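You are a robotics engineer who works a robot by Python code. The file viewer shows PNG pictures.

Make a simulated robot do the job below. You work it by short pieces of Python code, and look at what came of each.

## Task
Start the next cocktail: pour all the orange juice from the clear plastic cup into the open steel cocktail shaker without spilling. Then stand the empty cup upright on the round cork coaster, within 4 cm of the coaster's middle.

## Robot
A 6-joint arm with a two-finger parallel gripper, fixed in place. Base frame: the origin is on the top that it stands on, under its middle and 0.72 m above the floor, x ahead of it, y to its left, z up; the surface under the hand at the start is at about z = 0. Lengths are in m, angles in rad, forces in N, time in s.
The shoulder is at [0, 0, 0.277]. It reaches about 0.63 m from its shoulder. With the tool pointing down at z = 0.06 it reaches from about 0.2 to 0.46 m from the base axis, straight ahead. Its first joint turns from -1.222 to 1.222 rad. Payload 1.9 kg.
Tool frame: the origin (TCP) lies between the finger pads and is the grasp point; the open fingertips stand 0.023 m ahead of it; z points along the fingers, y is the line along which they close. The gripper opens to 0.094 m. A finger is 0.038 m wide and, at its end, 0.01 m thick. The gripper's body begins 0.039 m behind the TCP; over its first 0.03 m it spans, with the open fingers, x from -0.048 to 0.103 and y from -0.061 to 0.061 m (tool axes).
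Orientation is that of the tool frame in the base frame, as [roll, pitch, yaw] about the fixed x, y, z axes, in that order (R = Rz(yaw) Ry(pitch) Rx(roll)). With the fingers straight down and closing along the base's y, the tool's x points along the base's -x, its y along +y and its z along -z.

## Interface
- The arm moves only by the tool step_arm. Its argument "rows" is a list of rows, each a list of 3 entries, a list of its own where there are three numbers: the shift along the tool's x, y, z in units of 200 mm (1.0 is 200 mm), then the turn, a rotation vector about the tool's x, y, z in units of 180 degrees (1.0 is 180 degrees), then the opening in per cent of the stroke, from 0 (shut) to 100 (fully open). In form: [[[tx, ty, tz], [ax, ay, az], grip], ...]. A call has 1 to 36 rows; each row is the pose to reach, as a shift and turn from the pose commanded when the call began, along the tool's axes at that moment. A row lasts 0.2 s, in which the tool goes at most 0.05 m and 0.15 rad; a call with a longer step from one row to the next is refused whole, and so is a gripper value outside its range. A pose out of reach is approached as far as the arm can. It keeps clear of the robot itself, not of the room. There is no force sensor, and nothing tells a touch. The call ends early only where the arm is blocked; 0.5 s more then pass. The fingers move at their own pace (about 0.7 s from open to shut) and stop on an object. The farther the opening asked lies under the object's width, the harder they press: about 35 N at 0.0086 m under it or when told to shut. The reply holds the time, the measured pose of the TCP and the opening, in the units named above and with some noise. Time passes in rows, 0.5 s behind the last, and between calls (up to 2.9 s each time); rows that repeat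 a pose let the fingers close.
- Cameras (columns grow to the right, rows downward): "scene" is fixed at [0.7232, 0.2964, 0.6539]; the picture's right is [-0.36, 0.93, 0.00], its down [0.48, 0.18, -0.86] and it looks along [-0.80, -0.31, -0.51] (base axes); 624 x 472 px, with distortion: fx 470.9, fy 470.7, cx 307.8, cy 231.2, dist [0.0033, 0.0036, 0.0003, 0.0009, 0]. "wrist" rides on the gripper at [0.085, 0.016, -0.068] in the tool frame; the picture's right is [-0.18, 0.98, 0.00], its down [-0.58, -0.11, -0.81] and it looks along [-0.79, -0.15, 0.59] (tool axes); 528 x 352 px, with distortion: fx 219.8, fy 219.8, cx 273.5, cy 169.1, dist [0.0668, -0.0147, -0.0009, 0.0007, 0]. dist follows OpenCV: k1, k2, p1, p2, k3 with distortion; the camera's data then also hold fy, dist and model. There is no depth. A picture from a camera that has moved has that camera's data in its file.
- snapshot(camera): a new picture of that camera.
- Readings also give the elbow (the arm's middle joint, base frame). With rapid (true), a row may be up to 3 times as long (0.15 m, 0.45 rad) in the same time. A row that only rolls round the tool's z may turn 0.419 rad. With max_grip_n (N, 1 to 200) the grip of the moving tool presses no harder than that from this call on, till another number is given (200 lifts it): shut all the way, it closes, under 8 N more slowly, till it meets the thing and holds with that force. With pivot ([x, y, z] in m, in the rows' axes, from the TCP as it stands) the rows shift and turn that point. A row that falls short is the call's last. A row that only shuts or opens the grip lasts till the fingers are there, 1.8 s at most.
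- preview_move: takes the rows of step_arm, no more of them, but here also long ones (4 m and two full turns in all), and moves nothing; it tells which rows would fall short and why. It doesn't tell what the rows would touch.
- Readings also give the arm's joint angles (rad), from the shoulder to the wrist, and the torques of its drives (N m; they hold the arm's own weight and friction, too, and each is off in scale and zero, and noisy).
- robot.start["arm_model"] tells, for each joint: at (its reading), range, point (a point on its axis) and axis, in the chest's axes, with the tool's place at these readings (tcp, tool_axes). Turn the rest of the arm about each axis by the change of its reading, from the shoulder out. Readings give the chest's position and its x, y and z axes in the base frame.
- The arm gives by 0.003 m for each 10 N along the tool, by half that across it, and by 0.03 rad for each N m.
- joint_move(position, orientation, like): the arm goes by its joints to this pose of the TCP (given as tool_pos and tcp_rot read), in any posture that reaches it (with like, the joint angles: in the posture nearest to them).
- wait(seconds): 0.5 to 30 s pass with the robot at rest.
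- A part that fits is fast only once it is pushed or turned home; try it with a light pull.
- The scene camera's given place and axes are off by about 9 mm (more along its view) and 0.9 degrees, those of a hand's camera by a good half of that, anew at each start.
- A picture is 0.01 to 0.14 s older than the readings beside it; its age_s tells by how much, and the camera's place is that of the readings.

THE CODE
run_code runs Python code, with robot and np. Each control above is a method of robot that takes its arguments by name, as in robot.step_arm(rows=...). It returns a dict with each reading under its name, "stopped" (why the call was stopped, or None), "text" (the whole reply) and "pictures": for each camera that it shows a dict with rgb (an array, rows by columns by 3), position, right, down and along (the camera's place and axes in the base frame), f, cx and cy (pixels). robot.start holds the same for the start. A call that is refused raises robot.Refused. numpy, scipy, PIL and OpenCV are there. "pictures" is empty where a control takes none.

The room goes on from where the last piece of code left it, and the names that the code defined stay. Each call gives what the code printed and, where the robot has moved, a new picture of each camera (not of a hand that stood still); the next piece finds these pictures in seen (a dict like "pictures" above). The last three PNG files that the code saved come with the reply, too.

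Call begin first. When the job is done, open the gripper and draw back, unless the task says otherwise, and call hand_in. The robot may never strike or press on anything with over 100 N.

Request:
begin()

```text
The code runs in /workdir/runs/start0.
time: 0.0
tool_pos: [0.2242, -0.0298, 0.4153]
tcp_rot: [-3.141, 0.0, 3.141]
finger_gap: 0.0943
joint angles: [0.136, 0.014, 0.0, 1.435, -0.71, 2.089, -0.846]
joint torques: [-0.33, -3.35, -0.19, -2.93, -0.02, 0.03, 0.0]
elbow: [0.0288, -0.0057, 0.5357]
chest position: [0.0017, 0.0003, 0.2761]
chest axes: [[1.0, 0.0, 0.0], [0.0, 1.0, 0.0], [0.0, 0.0, 1.0]]
at 0 s; pictures: scene, wrist
```

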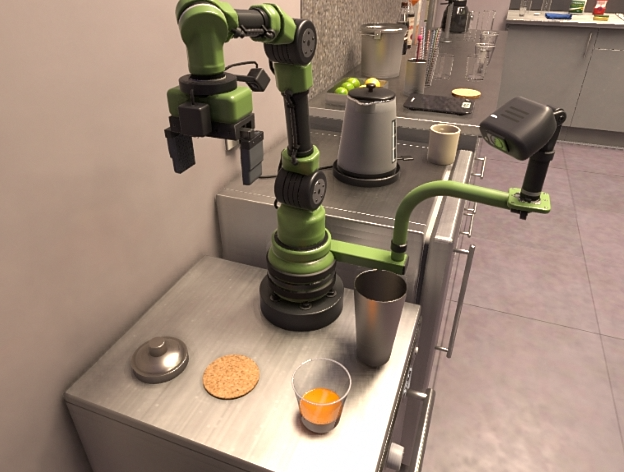

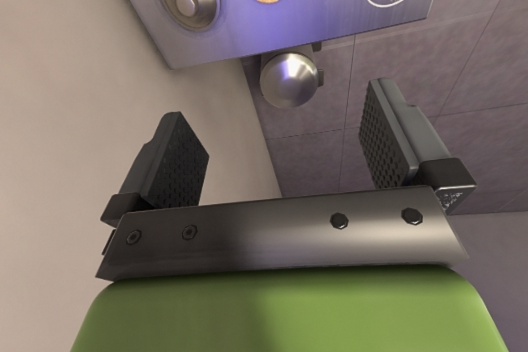

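```python
import json
from PIL import Image
s=robot.start
for k,v in s.items():
    if k!='pictures': print(k, v)
for c,p in s['pictures'].items():
    print(c,{k:(v if k!='rgb' else v.shape) for k,v in p.items()})
im=Image.fromarray(s['pictures']['scene']['rgb'])
im.crop((100,230,460,472)).resize((1440,968),Image.LANCZOS).save('a.png')
im.resize((1248,944),Image.LANCZOS).save('b.png')
```

```text
stopped None
text time: 0.0
tool_pos: [0.2242, -0.0298, 0.4153]
tcp_rot: [-3.141, 0.0, 3.141]
finger_gap: 0.0943
joint angles: [0.136, 0.014, 0.0, 1.435, -0.71, 2.089, -0.846]
joint torques: [-0.33, -3.35, -0.19, -2.93, -0.02, 0.03, 0.0]
elbow: [0.0288, -0.0057, 0.5357]
chest position: [0.0017, 0.0003, 0.2761]
chest axes: [[1.0, 0.0, 0.0], [0.0, 1.0, 0.0], [0.0, 0.0, 1.0]]
time 0.0
tool_pos [0.2242, -0.0298, 0.4153]
tcp_rot [-3.141, 0.0, 3.141]
finger_gap 0.0943
joint angles [0.136, 0.014, 0.0, 1.435, -0.71, 2.089, -0.846]
joint torques [-0.33, -3.35, -0.19, -2.93, -0.02, 0.03, 0.0]
elbow [0.0288, -0.0057, 0.5357]
chest position [0.0017, 0.0003, 0.2761]
chest axes [[1.0, 0.0, 0.0], [0.0, 1.0, 0.0], [0.0, 0.0, 1.0]]
arm_model {'at': [0.13579, 0.01466, 0.0, 1.43431, -0.71, 2.08881, -0.84579], 'range': [[-1.18682, 1.18682], [-1.46608, 2.05949], [0.0, 0.0], [0.03491, 2.56563], [-2.86234, 2.86234], [-2.86234, 2.86234], [-3.00197, 3.00197]], 'point': [[0.0, 0.0, -0.107], [0.0, 0.0, 0.0], [0.0011, -0.0002, 0.0773], [0.0278, -0.0038, 0.2572], [0.0886, -0.0121, 0.2893], [0.224, -0.0306, 0.306], [0.224, -0.0306, 0.246]], 'axis': [[0.0, 0.0, -1.0], [0.1354, 0.9908, 0.0], [0.0, 0.0, 0.0], [0.1354, 0.9908, 0.0], [0.9835, -0.1344, 0.1215], [0.6487, 0.5741, -0.4995], [0.0004, 0.0006, -1.0]], 'slides': [False, False, False, False, False, False, False], 'tcp': [0.224, -0.0305, 0.139], 'tool_axes':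 [[-1.0, 0.0006, -0.0004], [0.0006, 1.0, 0.0006], [0.0004, 0.0006, -1.0]]}
scene {'position': array([0.7232, 0.2964, 0.6539]), 'right': array([-0.3597,  0.9331,  0.    ]), 'down': array([ 0.4789,  0.1846, -0.8582]), 'along': array([-0.8008, -0.3087, -0.5133]), 'f': 470.9, 'cx': 307.8, 'cy': 231.2, 'fy': 470.7, 'dist': array([0.0033, 0.0036, 0.0003, 0.0009, 0.    ]), 'model': 'radial', 'age_s': 0.019, 'rgb': (472, 624, 3)}
wrist {'position': array([ 0.1393, -0.0145,  0.4835]), 'right': array([1.844e-01, 9.829e-01, 5.000e-04]), 'down': array([ 0.5815, -0.1095,  0.8062]), 'along': array([ 0.7924, -0.1484, -0.5918]), 'f': 219.8, 'cx': 273.5, 'cy': 169.1, 'fy': 219.8, 'dist': array([ 0.0668, -0.0147, -0.0009,  0.0007,  0.    ]), 'model': 'radial', 'age_s': 0.039, 'rgb': (352, 528, 3)}
at 0 s; pictures: a.png, b.png
```

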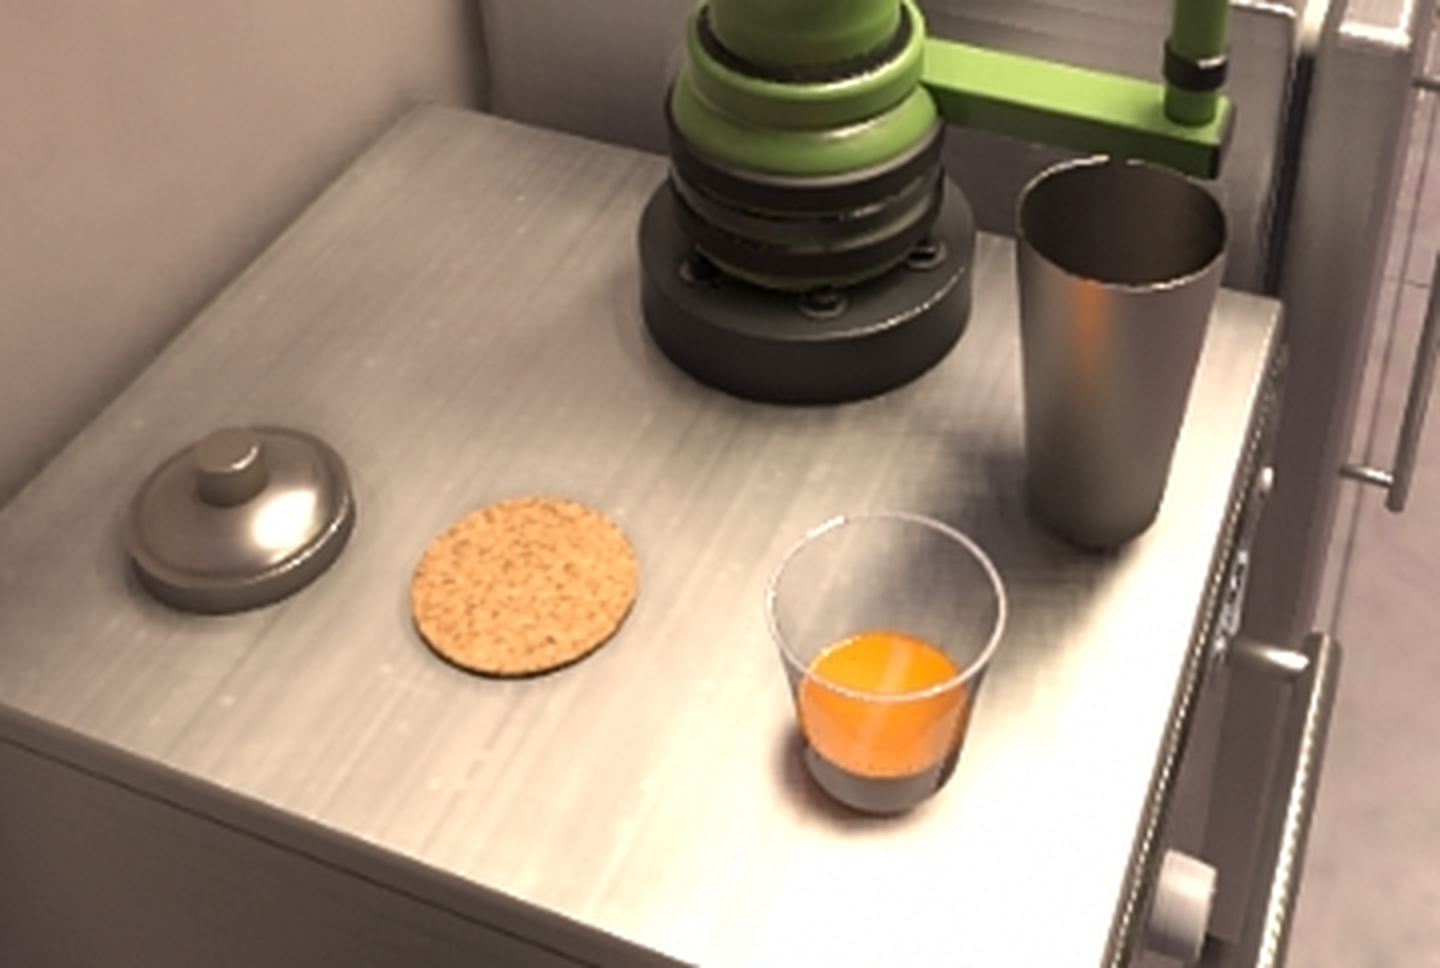

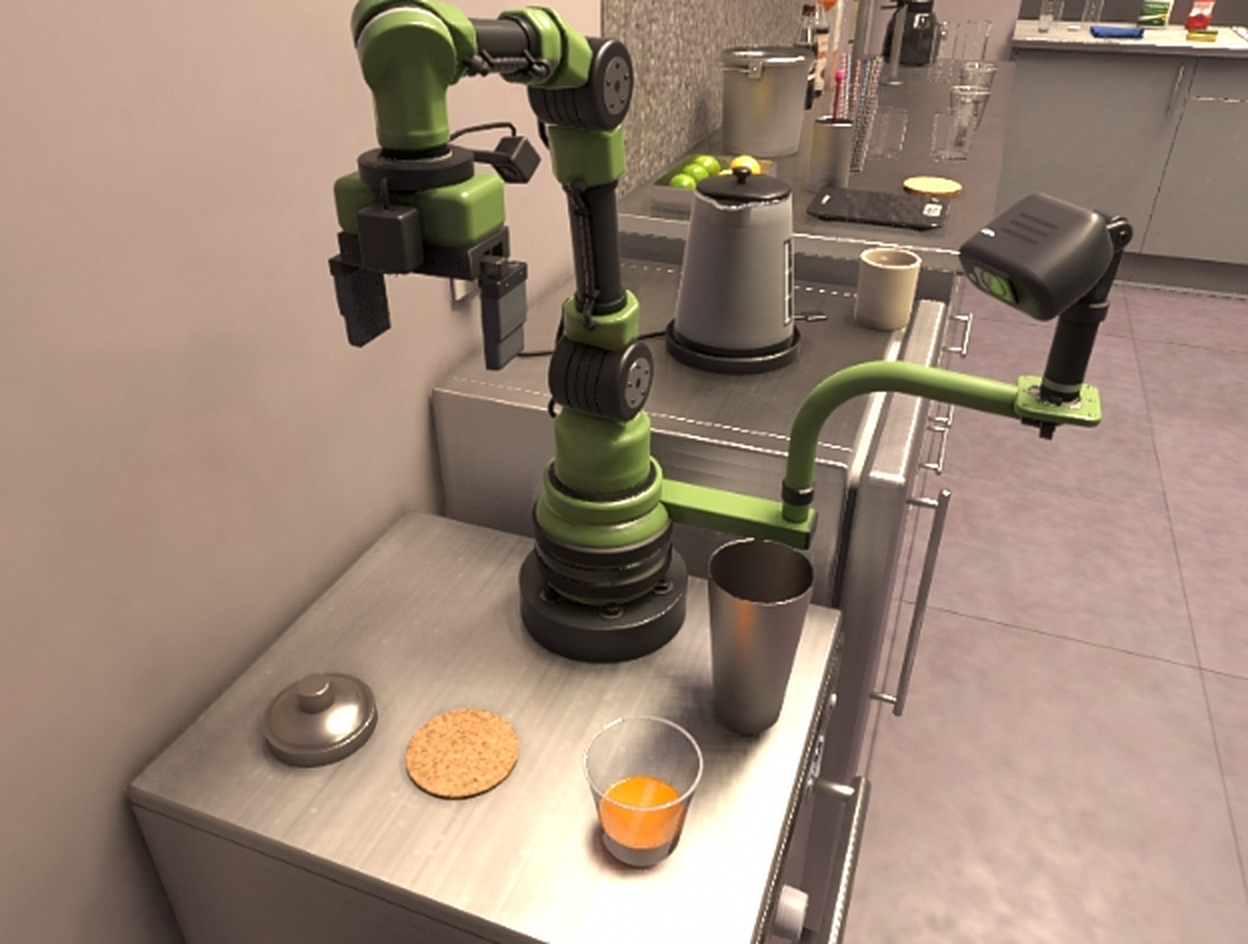

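```python
import cv2
from scipy.spatial.transform import Rotation as Rot
from scipy.optimize import least_squares
np.set_printoptions(precision=4,suppress=True)
def camK(p): return np.array([[p['f'],0,p['cx']],[0,p.get('fy',p['f']),p['cy']],[0,0,1.]])
def camR(p): return np.array([p['right'],p['down'],p['along']])
def ray(p,u,v):
    n=cv2.undistortPoints(np.array([[[u,v]]],float),camK(p),np.array(p['dist'],float))[0,0]
    d=camR(p).T@np.array([n[0],n[1],1.]); return d/np.linalg.norm(d)
def onz(p,u,v,z=0):
    d=ray(p,u,v); o=np.array(p['position']); return o+d*(z-o[2])/d[2]
def proj(p,X):
    X=np.atleast_2d(X); Xc=(X-np.array(p['position']))@camR(p).T
    return cv2.projectPoints(Xc.reshape(-1,1,3),np.zeros(3),np.zeros(3),camK(p),np.array(p['dist'],float))[0][:,0]
S=s['pictures']['scene']
def cz(u,v): return (100+(u+.5)/4-.5,230+(v+.5)/4-.5)
for n,(u,v) in dict(coaster=(525,586),lid=(243,535),cupbot=(878,765),shbot=(1093,495),base=(806,325),cornerFL=(0,700),cornerBL=(420,100),cornerBR=(1283,300)).items():
    print(n,onz(S,*cz(u,v)))
for n,pts in dict(coaster=[(412,595),(638,578),(535,496),(515,676)],cuprim=[(769,603),(1005,606),(885,513),(885,697)],shrim=[(1017,215),(1227,232),(1120,158),(1125,288)]).items():
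    for z in ([0.004] if n=='coaster' else [0.08,0.1,0.12] if n=='cuprim' else [0.15,0.17,0.19]):
        P=np.array([onz(S,*cz(*q),z) for q in pts]); print(n,z,P.mean(0),np.linalg.norm(P[0]-P[1]),np.linalg.norm(P[2]-P[3]))
```

```text
coaster [ 0.223  -0.0437  0.    ]
lid [ 0.2431 -0.1797  0.    ]
cupbot [ 0.2537  0.1349 -0.    ]
shbot [0.0779 0.1791 0.    ]
base [0.0136 0.0077 0.    ]
cornerFL [ 0.356  -0.2187  0.    ]
cornerBL [-0.0978 -0.2964  0.    ]
cornerBR [-0.0975  0.2387  0.    ]
coaster 0.004 [ 0.2249 -0.042   0.004 ] 0.09939501795210783 0.103085190339887
cuprim 0.08 [0.2409 0.1326 0.08  ] 0.09141998457674594 0.09090375438792814
cuprim 0.1 [0.2578 0.1383 0.1   ] 0.08823406422209372 0.08773582428205853
cuprim 0.12 [0.2746 0.144  0.12  ] 0.08504814386744144 0.08456789417618894
shrim 0.15 [0.0628 0.1773 0.15  ] 0.09086756695730741 0.09358531485471334
shrim 0.17 [0.0891 0.1821 0.17  ] 0.08726099553610046 0.08987087489223208
shrim 0.19 [0.1153 0.1868 0.19  ] 0.08365442411489364 0.08615643492975103
at 0 s; pictures: none, as the robot has not moved
```

```python
am=s['arm_model']; AT=np.array(am['at']); RNG=np.array(am['range']); PT=np.array(am['point'])+[0,0,0.277]; AX=np.array(am['axis'])
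IDX=[0,1,3,4,5,6]
R0=Rot.from_matrix(np.array(am['tool_axes']).T).as_matrix(); P0=np.array(am['tcp'])+[0,0,0.277]
def fk(q,full=False):
    R=np.eye(3); t=np.zeros(3); pts=[]; axs=[]
    for i in IDX:
        a=AX[i]/np.linalg.norm(AX[i])
        pts.append(R@PT[i]+t); axs.append(R@a)
        Ri=Rot.from_rotvec(a*(q[i]-AT[i])).as_matrix()
        t=t+R@(PT[i]-Ri@PT[i]); R=R@Ri
    if full: return R@P0+t,R@R0,np.array(pts),np.array(axs)
    return R@P0+t,R@R0
def ik(p,R,q0,it=60):
    q=np.array(q0,float)
    for _ in range(it):
        pp,RR,pts,axs=fk(q,True)
        e=np.r_[p-pp,0.2*Rot.from_matrix(R@RR.T).as_rotvec()]
        if np.linalg.norm(e)<1e-5: break
        J=np.vstack([np.cross(axs,pp-pts).T,0.2*axs.T])
        dq=J.T@np.linalg.solve(J@J.T+1e-5*np.eye(6),e)
        m=np.abs(dq).max()
        if m>0.3: dq*=0.3/m
        q[IDX]+=dq
    return q,np.linalg.norm(e)
def margin(q): return min(min(q[i]-RNG[i,0],RNG[i,1]-q[i]) for i in IDX)
rs=np.random.RandomState(0)
def ikall(p,R,n=24):
    out=[]
    for _ in range(n):
        q0=np.array([rs.uniform(-1,1),rs.uniform(0,1.5),0,rs.uniform(1,2.3),rs.uniform(-3,3),rs.uniform(-2.5,2.5),rs.uniform(-3,3)])
        q,e=ik(p,R,q0)
        if e<1e-4:
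            q=(q+np.pi)%(2*np.pi)-np.pi
            if all(RNG[i,0]-.1<q[i]<RNG[i,1]+.1 for i in (0,1,3)) and not any(np.abs(q-o).max()<0.02 for o in out): out.append(q)
    return out
def side(hd,al):
    h=np.radians(hd); a=np.radians(al)
    z=np.array([np.cos(h)*np.cos(a),np.sin(h)*np.cos(a),-np.sin(a)])
    x=np.array([np.cos(h)*np.sin(a),np.sin(h)*np.sin(a),np.cos(a)])
    return np.array([x,np.cross(z,x),z]).T
def hv(hd): return np.array([np.cos(np.radians(hd)),np.sin(np.radians(hd)),0])
cup=np.array([0.255,0.137,0]); shk=np.array([0.08,0.18,0.165]); coa=np.array([0.224,-0.043,0.004])
for hd in (60,75,90,105,120,135):
    for q in ikall(cup+[0,0,0.065]-0.012*hv(hd),side(hd,10)): print('grasp',hd,q,round(margin(q),2))
for hd in (-60,-75,-90,-105,-120,60,90):
    for q in ikall(coa+[0,0,0.065]-0.012*hv(hd),side(hd,10)): print('place',hd,q,round(margin(q),2))
for hd in (110,125,140,155):
  for tilt in (0,115):
    Rt=Rot.from_rotvec(-hv(hd)*np.radians(tilt)).as_matrix()
    lip=shk+[0,0,0.025]-0.015*hv(hd+90)
    p=lip+Rt@(-0.044*hv(hd+90)-0.012*hv(hd)-np.array([0,0,0.035]))
    for q in ikall(p,Rt@side(hd,10)): print('pour',hd,tilt,q,round(margin(q),2))
```

```text
grasp 60 [ 0.0945  1.4794  0.      2.246  -0.4394 -2.0281 -2.9917] 0.01
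grasp 60 [ 0.0948  1.4794  0.      2.246   1.3483  2.0278 -1.2037] 0.32
grasp 75 [ 0.1586  1.4166  0.      2.0739  1.1951  1.7337 -0.8823] 0.49
grasp 75 [ 0.1585  1.4167  0.      2.074  -0.8816 -1.7338 -2.9593] 0.04
grasp 90 [ 0.1537  1.396   0.      1.8648  0.9425  1.6506 -0.6164] 0.66
grasp 90 [ 0.1536  1.396   0.      1.865  -1.206  -1.6506 -2.7653] 0.24
grasp 105 [ 0.1109  1.4149  0.      1.6279 -1.4309 -1.7217 -2.5216] 0.48
grasp 105 [ 0.1109  1.4148  0.      1.6277  0.6565  1.7218 -0.4339] 0.64
grasp 120 [ 0.0461  1.4675  0.      1.3646  0.3646  1.9057 -0.3538] 0.59
grasp 120 [ 0.0461  1.4676  0.      1.3648 -1.5507 -1.9056 -2.2693] 0.59
grasp 135 [-0.0321  1.5527  0.      1.0676 -1.5516 -2.1897 -1.9927] 0.51
grasp 135 [-0.0321  1.5527  0.      1.0675  0.0494  2.1898 -0.3917] 0.51
place -60 [-0.6803  1.4505  0.      2.2356 -2.0037  1.6001  0.0777] 0.33
place -60 [-0.6801  1.4506  0.      2.2354  2.089  -1.6003 -2.1127] 0.33
place -75 [-0.6206  1.3947  0.      2.0575 -1.7324  1.5429 -0.1508] 0.51
place -75 [-0.6205  1.3948  0.      2.0573  2.3144 -1.543  -2.387 ] 0.51
place -90 [-0.5373  1.3806  0.      1.865   2.5671 -1.6043 -2.5726] 0.3
place -90 [-0.5374  1.3805  0.      1.8652 -1.5289  1.6042 -0.3855] 0.65
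place -105 [-0.4416  1.3961  0.      1.6659 -1.3943  1.7418 -0.597 ] 0.66
place -105 [-0.4414  1.3962  0.      1.6658  2.819  -1.7419 -2.6667] 0.04
place -120 [-0.3381  1.4322  0.      1.4657  3.0696 -1.9277 -2.6752] -0.21
place -120 [-0.3383  1.4321  0.      1.4657 -1.3202  1.9277 -0.7819] 0.63
place 60 [ 0.9647  1.384   0.      1.9724  0.7145  1.5585 -0.6598] 0.22
place 60 [ 0.9647  1.384   0.      1.9726 -1.5092 -1.5585 -2.8839] 0.12
place 90 [ 0.7753  1.4103  0.      1.5761 -1.7875 -1.8203 -2.4588] 0.41
place 90 [ 0.7752  1.4102  0.      1.5759  0.2103  1.8205 -0.4608] 0.41
pour 110 0 [-0.1736  1.048   0.      2.3938 -1.2048 -1.6154 -2.9626] 0.04
pour 110 0 [-0.1735  1.0479  0.      2.3936  0.973   1.6153 -0.7844] 0.17
pour 125 0 [-0.293   1.0342  0.      2.198   0.7788  1.6366 -0.5785] 0.37
pour 125 0 [-0.2931  1.0343  0.      2.1982 -1.3815 -1.6366 -2.739 ] 0.26
pour 125 115 [-0.1972  0.8173  0.      2.5328  0.6763  1.9388 -2.8329] 0.03
pour 125 115 [-0.1973  0.8174  0.      2.533  -1.2055 -1.9388  1.5682] 0.03
pour 140 0 [-0.4157  1.0516  0.      2.0075  0.5751  1.7219 -0.4524] 0.56
pour 140 0 [-0.4158  1.0516  0.      2.0077 -1.5122 -1.7218 -2.54  ] 0.46
pour 140 115 [-0.3045  0.8193  0.      2.3339 -1.3141 -2.0101  1.7968] 0.23
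pour 140 115 [-0.3045  0.8192  0.      2.3337  0.4931  2.0102 -2.6789] 0.23
pour 155 0 [-0.5403  1.0857  0.      1.827   0.3703  1.8492 -0.3963] 0.65
pour 155 0 [-0.5403  1.0858  0.      1.8272 -1.6003 -1.849  -2.367 ] 0.63
pour 155 115 [-0.4187  0.8489  0.      2.144  -1.3765 -2.1348  2.0051] 0.42
pour 155 115 [-0.4187  0.8488  0.      2.1438  0.2905  2.135  -2.6109] 0.39
at 0 s; pictures: none, as the robot has not moved
```

```python
from scipy.spatial.transform import Slerp
def meas(r): return np.array(r['tool_pos']),Rot.from_euler('xyz',r['tcp_rot']).as_matrix()
last=s
CP,CR=meas(s); CR=Rot.from_euler('xyz',[np.pi,0,np.pi]).as_matrix()
GR=100
def mkrows(poses,grip):
    rows=[]
    for i,(p,R) in enumerate(poses):
        g=grip[i] if hasattr(grip,'__len__') else grip
        rows.append([(CR.T@(p-CP)/0.2).tolist(),(Rot.from_matrix(CR.T@R).as_rotvec()/np.pi).tolist(),float(g)])
    return rows
def chk(poses,verbose=True):
    q=np.array(last['joint angles'],float); worst=9; mj=0; Q=[]
    for p,R in poses:
        q2,e=ik(p,R,q); mj=max(mj,np.abs(q2-q).max()); q=q2; worst=min(worst,margin(q)); Q.append(q)
        if e>1e-3: print('IK fail',p,e); return None
    if verbose: print('rows',len(poses),'margin %.2f'%worst,'max dq %.2f'%mj,'end q',q)
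    return np.array(Q)
def run(poses,grip=None,**kw):
    global CP,CR,last,GR
    if grip is None: grip=GR
    r=robot.step_arm(rows=mkrows(poses,grip),**kw)
    GR=grip[-1] if hasattr(grip,'__len__') else grip
    last=r; CP,CR=np.array(poses[-1][0]),np.array(poses[-1][1])
    p,R=meas(r)
    print('t',r['time'],'stopped',r['stopped'],'pos',p,'err',p-CP,'roterr',Rot.from_matrix(R@CR.T).as_rotvec(),'gap',r['finger_gap'],'\n  q',r['joint angles'],'tau',r['joint torques'])
    return r
def ease(n): 
    t=np.arange(1,n+1)/n; return 0.5-0.5*np.cos(np.pi*t)
def line(p,R,n=None,v=0.02,w=0.08):
    p=np.array(p,float); ang=Rot.from_matrix(CR.T@R).magnitude()
    if n is None: n=int(max(3,np.ceil(max(np.linalg.norm(p-CP)/v,ang/w)*np.pi/2)))
    sl=Slerp([0,1],Rot.from_matrix([CR,R]))
    return [(CP+(p-CP)*t,sl(min(t,1)).as_matrix()) for t in ease(n)]
def prev(poses):
    r=robot.preview_move(rows=mkrows(poses,GR)); print(r['text'])
path=line([0.27,0.06,0.30],side(115,25),v=0.03,w=0.11)
chk(path); prev(path)
```

```text
rows 23 margin 0.51 max dq 0.07 end q [ 0.2272  0.6089  0.      1.616   0.0422  2.1912 -0.0815]
every row is in reach
at 0 s; pictures: scene, wrist
```

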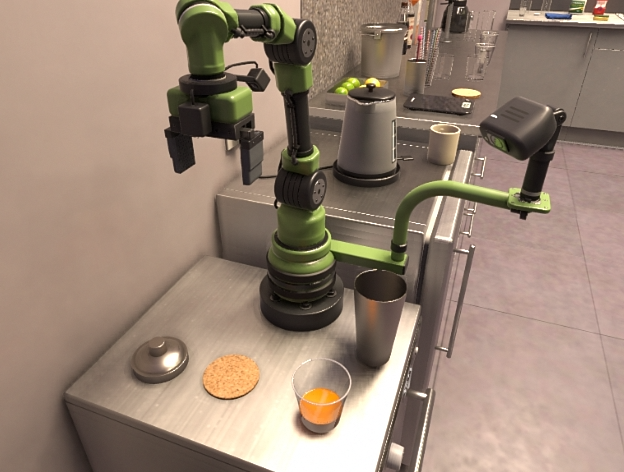

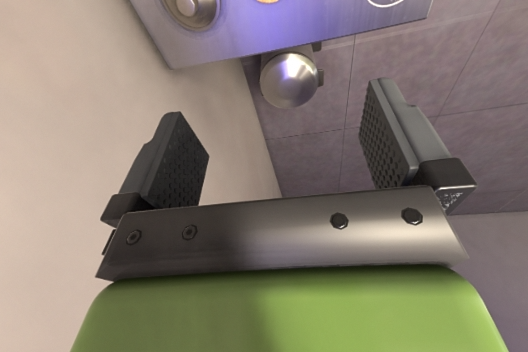

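```python
r=run(path)
views=[]
def grab(tag):
    w=robot.snapshot(camera='wrist'); sc=robot.snapshot(camera='scene')
    d=dict(tag=tag,w=w['pictures']['wrist'],s=sc['pictures']['scene'],CP=CP.copy(),CR=CR.copy(),m=meas(last))
    views.append(d); return d
def up(p,name,box=None,k=3):
    im=Image.fromarray(p['rgb'])
    if box: im=im.crop(box)
    im.resize((im.width*k,im.height*k),Image.BICUBIC).save(name)
d=grab('v1'); up(d['w'],'a.png')
print({k:v for k,v in d['w'].items() if k!='rgb'})
```

```text
t 5.2 stopped None pos [0.2693 0.0584 0.301 ] err [-0.0007 -0.0016  0.001 ] roterr [ 0.0013  0.0009 -0.0016] gap 0.0943 
  q [0.232, 0.606, 0.0, 1.618, 0.038, 2.196, -0.086] tau [-0.56, -6.13, -0.1, -2.53, 0.46, 0.87, -0.06]
{'position': array([0.2959, 0.043 , 0.4067]), 'right': array([ 0.9248,  0.3421, -0.1665]), 'down': array([ 0.311 , -0.9318, -0.1869]), 'along': array([-0.2191,  0.121 , -0.9681]), 'f': 219.8, 'cx': 273.5, 'cy': 169.1, 'fy': 219.8, 'dist': array([ 0.0668, -0.0147, -0.0009,  0.0007,  0.    ]), 'model': 'radial', 'age_s': 0.035}
at 5 s; pictures: scene, wrist, a.png
```

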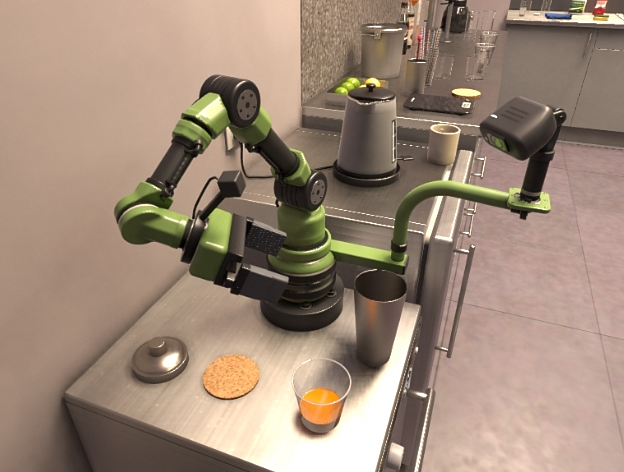

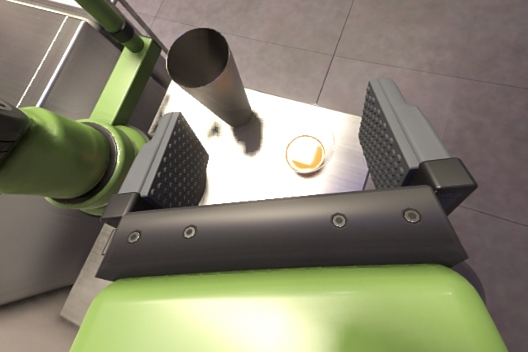

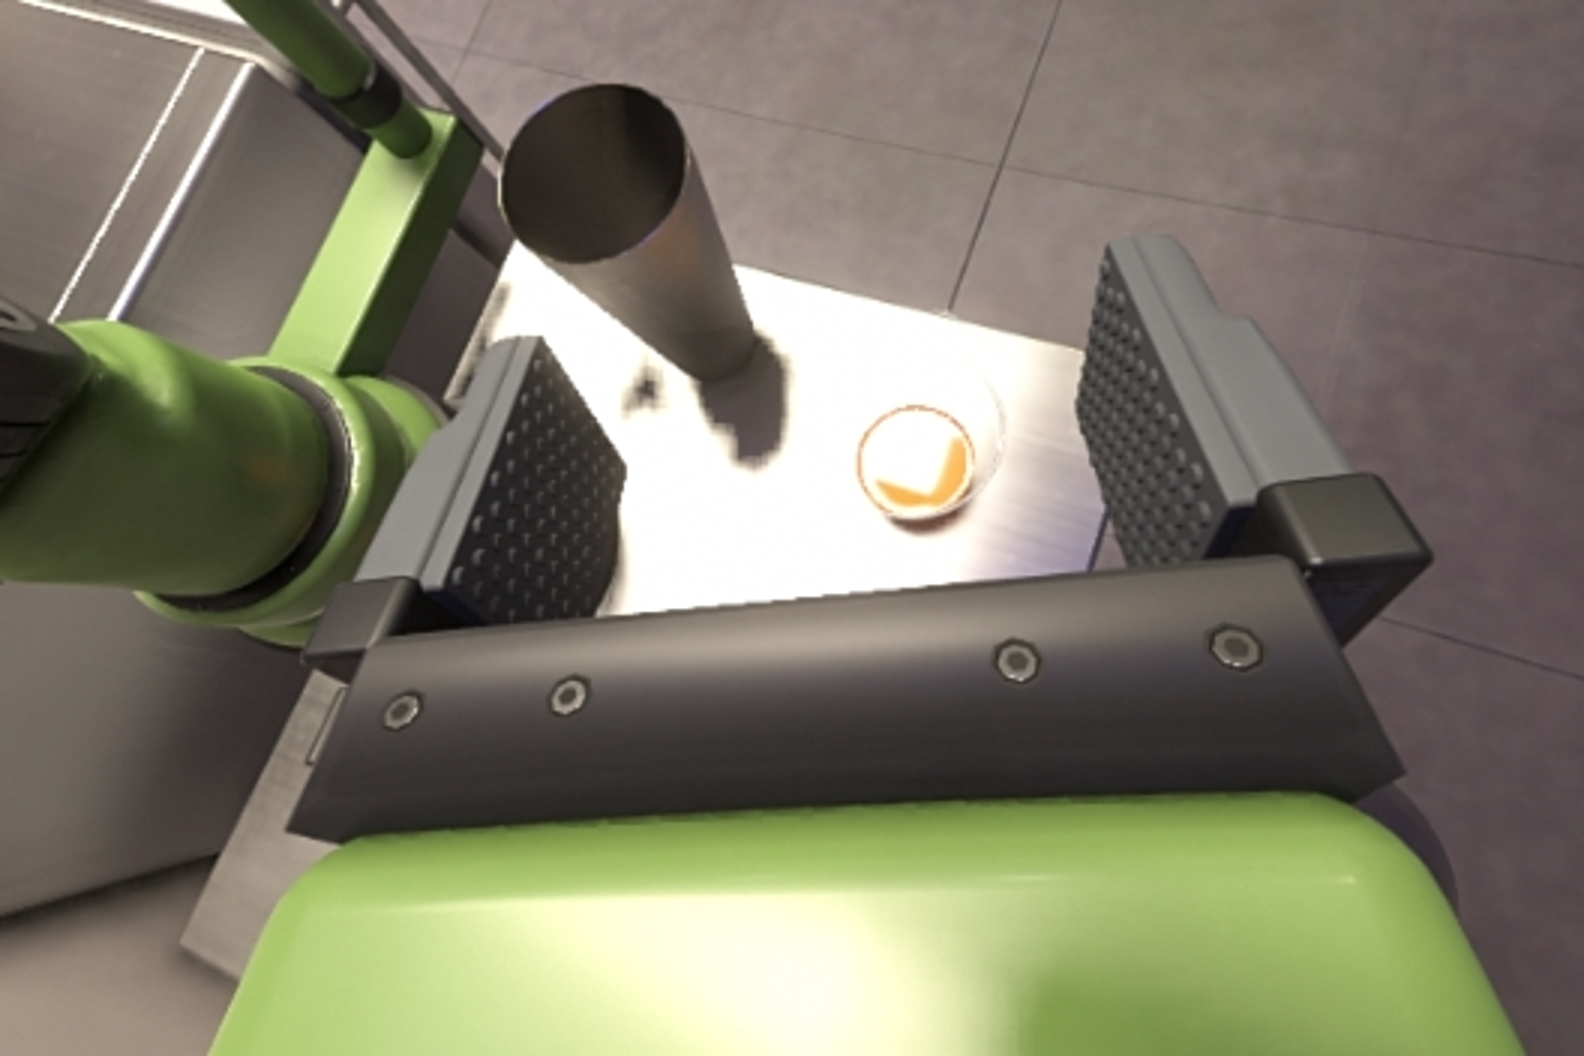

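```python
path=line([0.285,0.04,0.17],side(110,10),v=0.03,w=0.11)
chk(path); r=run(path)
d=grab('v2'); up(d['w'],'a.png'); up(d['s'],'b.png',(80,150,460,472),4)
```

```text
rows 7 margin 0.69 max dq 0.12 end q [ 0.3239  1.1257  0.      1.5246  0.1662  2.1125 -0.3427]
t 7.0 stopped None pos [0.2832 0.0393 0.1697] err [-0.0018 -0.0007 -0.0003] roterr [-0.0002 -0.0002  0.0026] gap 0.0943 
  q [0.325, 1.122, 0.0, 1.527, 0.161, 2.114, -0.346] tau [-0.01, -6.96, 0.01, -1.66, 0.36, 0.71, 0.05]
at 7 s; pictures: scene, wrist, a.png, b.png
```

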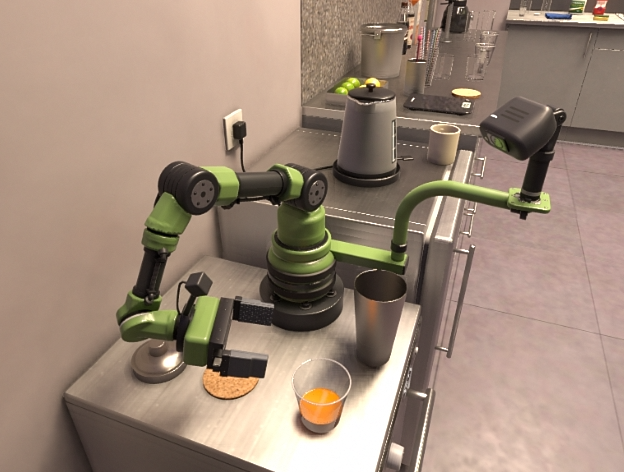

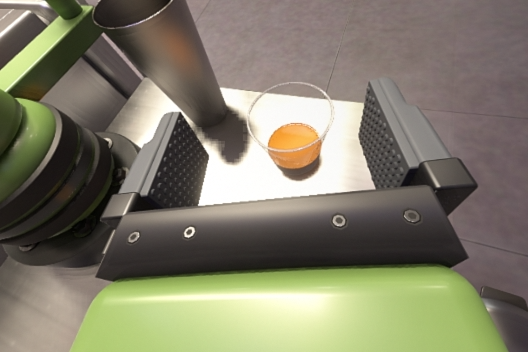

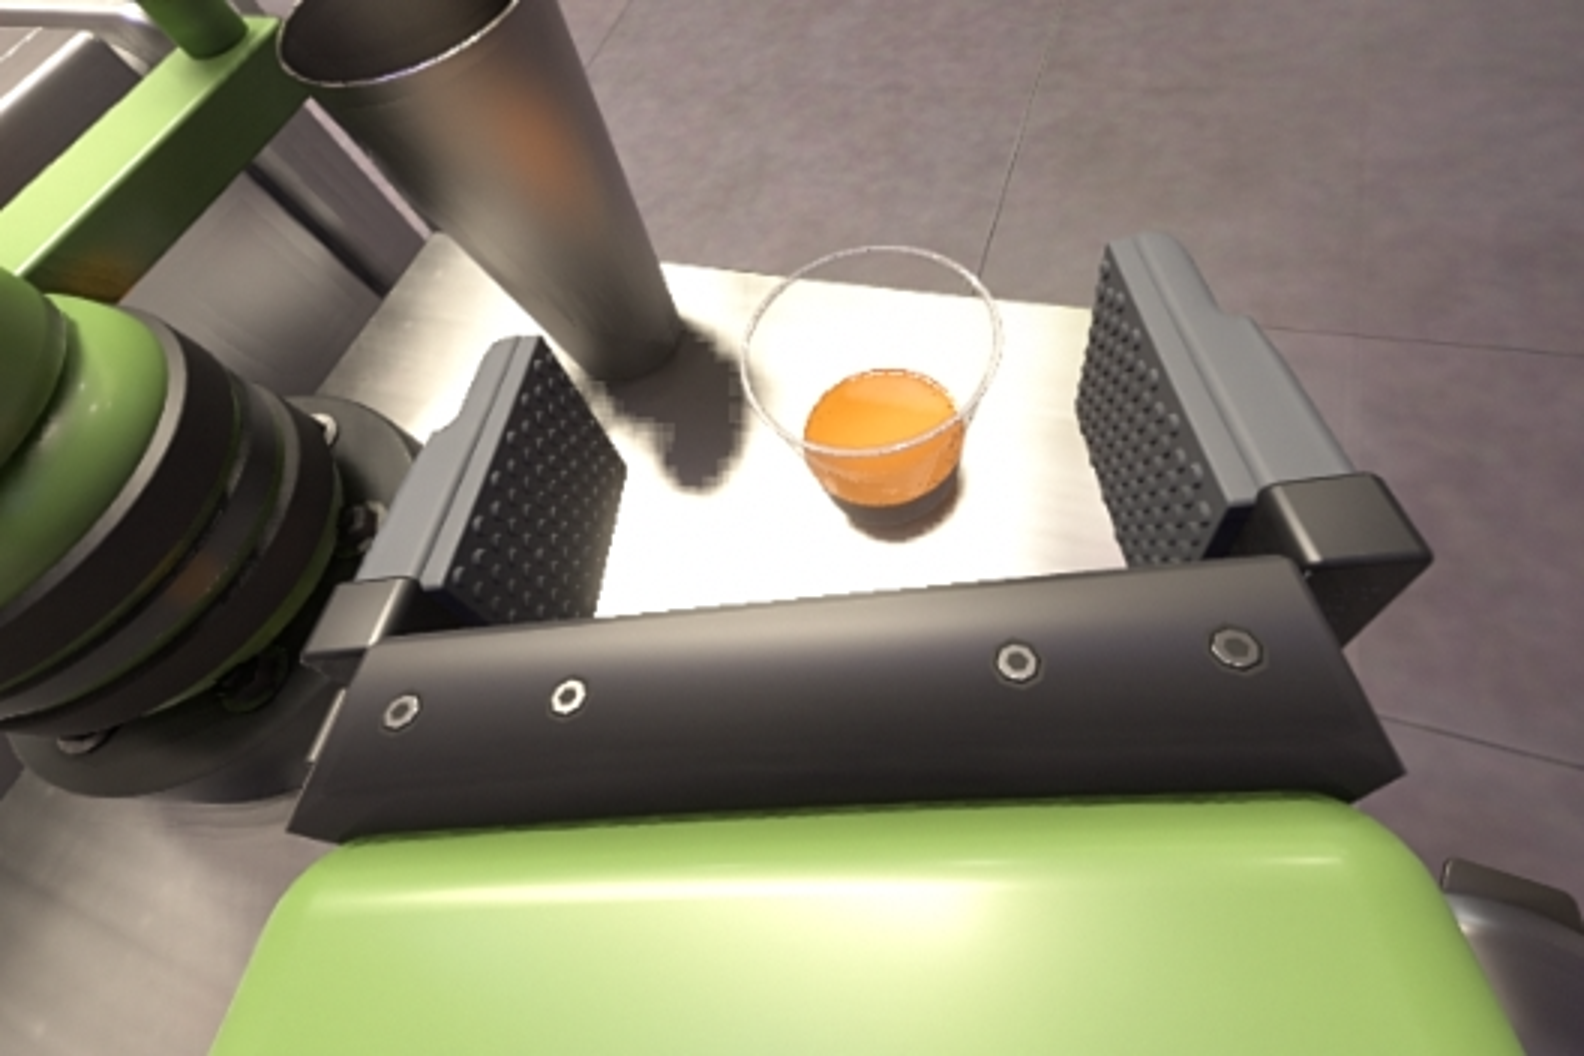

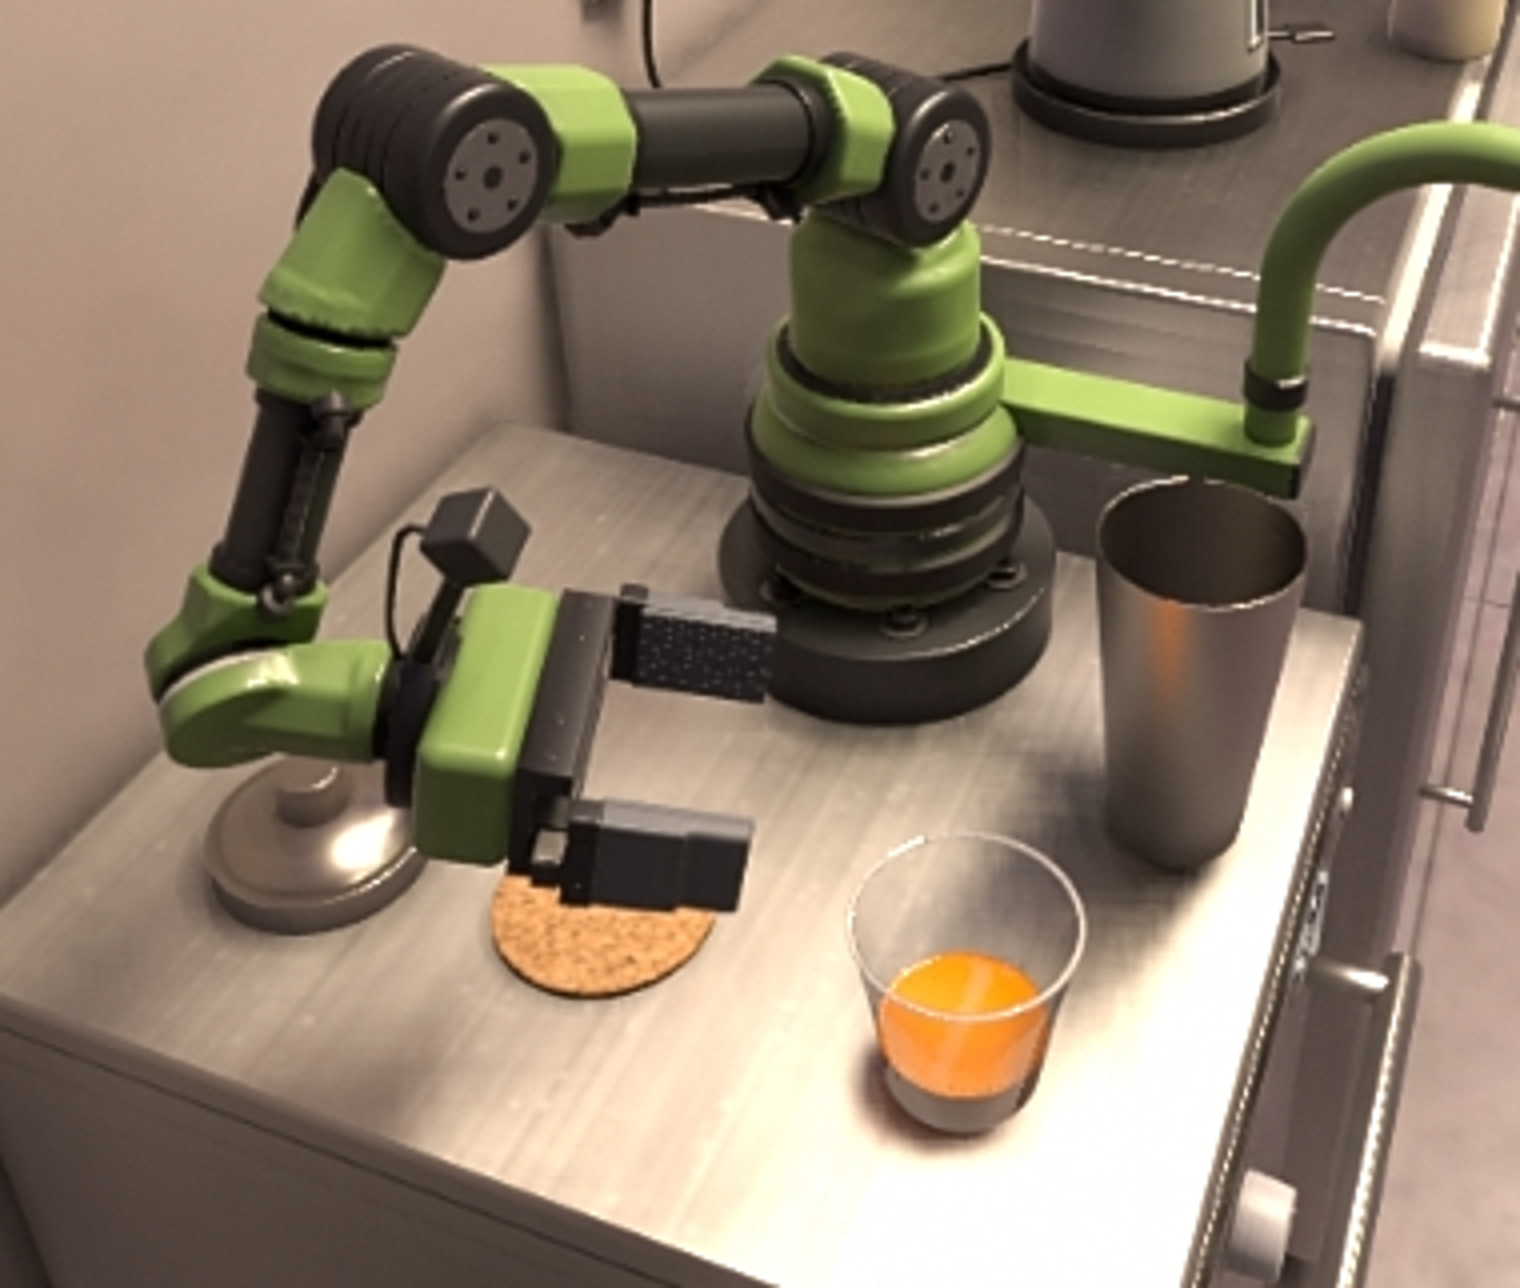

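```python
def U(pts,k,o=(0,0)): return (np.array(pts,float)+.5)/k-.5+np.array(o)
v1,v2=views[0],views[1]
obs=[] # (cam, kind, circle name, pixels)
obs.append((S,'s','cup',U([(769,603),(1005,606),(885,513),(885,697),(800,543),(965,540),(800,668),(975,665),(840,519)],4,(100,230))))
obs.append((S,'s','shk',U([(1017,215),(1227,232),(1110,158),(1135,288),(1060,168),(1075,277),(1195,274),(1190,181)],4,(100,230))))
obs.append((S,'s','coa',U([(412,595),(638,578),(535,496),(515,673),(450,525),(600,515),(445,654),(600,642)],4,(100,230))))
obs.append((v2['w'],'w','cup',U([(885,248),(744,360),(999,335),(855,453),(790,278),(960,268),(780,428),(960,415)],3)))
obs.append((v2['w'],'w','shk',U([(279,45),(300,78),(345,84),(400,73),(450,52),(490,26),(515,2),(298,5)],3)))
obs.append((v1['w'],'w','shk',U([(610,84),(500,185),(688,150),(580,262),(535,115),(660,100),(520,235),(655,228)],3)))
tips=np.array([[0.019,-0.047,0.023],[-0.019,-0.047,0.023],[0.019,0.047,0.023],[-0.019,0.047,0.023]])
p,R=v2['m']
print('wrist tips pred',(proj(v2['w'],p+tips@R.T)+.5)*3)
print('scene tips pred',(proj(v2['s'],p+tips@R.T)+.5-[80,150])*4)
def adj(cam,dx):
    c=dict(cam); Rm=camR(cam); c['position']=np.array(cam['position'])+Rm.T@dx[:3]
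    Rn=Rot.from_rotvec(dx[3:]).as_matrix()@Rm; c['right'],c['down'],c['along']=Rn; return c
def circ(c,n=90):
    t=np.linspace(0,2*np.pi,n,endpoint=False); return np.c_[c[0]+c[3]*np.cos(t),c[1]+c[3]*np.sin(t),np.full(n,c[2])]
def cres(cam,c,px):
    P=proj(cam,circ(c,180)); Q=np.roll(P,-1,0); out=[]
    for x in px:
        i=np.argmin(np.linalg.norm((P+Q)/2-x,axis=1)); t=Q[i]-P[i]; t/=np.linalg.norm(t)
        out.append(t[0]*(x-P[i])[1]-t[1]*(x-P[i])[0])
    return np.array(out)
pobs=[]
def unpack(x): return dict(s=x[:6],w=x[6:12],cup=x[12:16],shk=x[16:20],coa=x[20:24])
def res(x):
    D=unpack(x); o=[]
    for cam,k,n,px in obs: o+=list(cres(adj(cam,D[k]),D[n],px)/0.6)
    for cam,k,X,px,sg in pobs: o+=list(((proj(adj(cam,D[k]),X)-px)/sg).ravel())
    o+=list(D['s']/np.array([.006,.006,.01,.011,.011,.011]))+list(D['w']/np.array([.003,.003,.005,.006,.006,.006]))
    o.append((D['coa'][2]-0.005)/0.002)
    return np.array(o)
x0=np.r_[np.zeros(12),.255,.137,.1,.044,.08,.18,.165,.044,.224,-.043,.005,.05]
sol=least_squares(res,x0,x_scale=0.01); D=unpack(sol.x); print(D,sol.cost)
print(np.sqrt(np.diag(np.linalg.inv(sol.jac.T@sol.jac))))
```

```text
wrist tips pred [[ 534.4271  346.7503]
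 [ 626.2124  479.8417]
 [1091.6749  259.0942]
 [1063.6461  426.6961]]
scene tips pred [[768.1099 646.0884]
 [754.9474 720.1828]
 [745.0543 830.6603]
 [730.9472 908.5211]]
{'s': array([-0.    ,  0.0031,  0.0065,  0.0101,  0.0023,  0.0049]), 'w': array([-0.0004,  0.0011,  0.0057, -0.0006, -0.0007,  0.0002]), 'cup': array([0.2516, 0.1357, 0.0805, 0.0442]), 'shk': array([0.0918, 0.181 , 0.1601, 0.0431]), 'coa': array([ 0.2364, -0.0357,  0.005 ,  0.0488])} 10.809111693512623
[0.0049 0.0047 0.0058 0.0061 0.0066 0.0079 0.0029 0.0029 0.0032 0.0046
 0.0041 0.0055 0.0029 0.0029 0.003  0.0005 0.0031 0.0028 0.0028 0.0004
 0.005  0.0042 0.002  0.0006]
at 7 s; pictures: none, as the robot has not moved
```

```python
up(S,'a.png',(280,340,370,445),12)
up(v2['w'],'b.png',(230,65,350,195),10)
up(v2['s'],'c.png',(215,250,360,390),9)
```

```text
at 7 s; pictures: a.png, b.png, c.png
```

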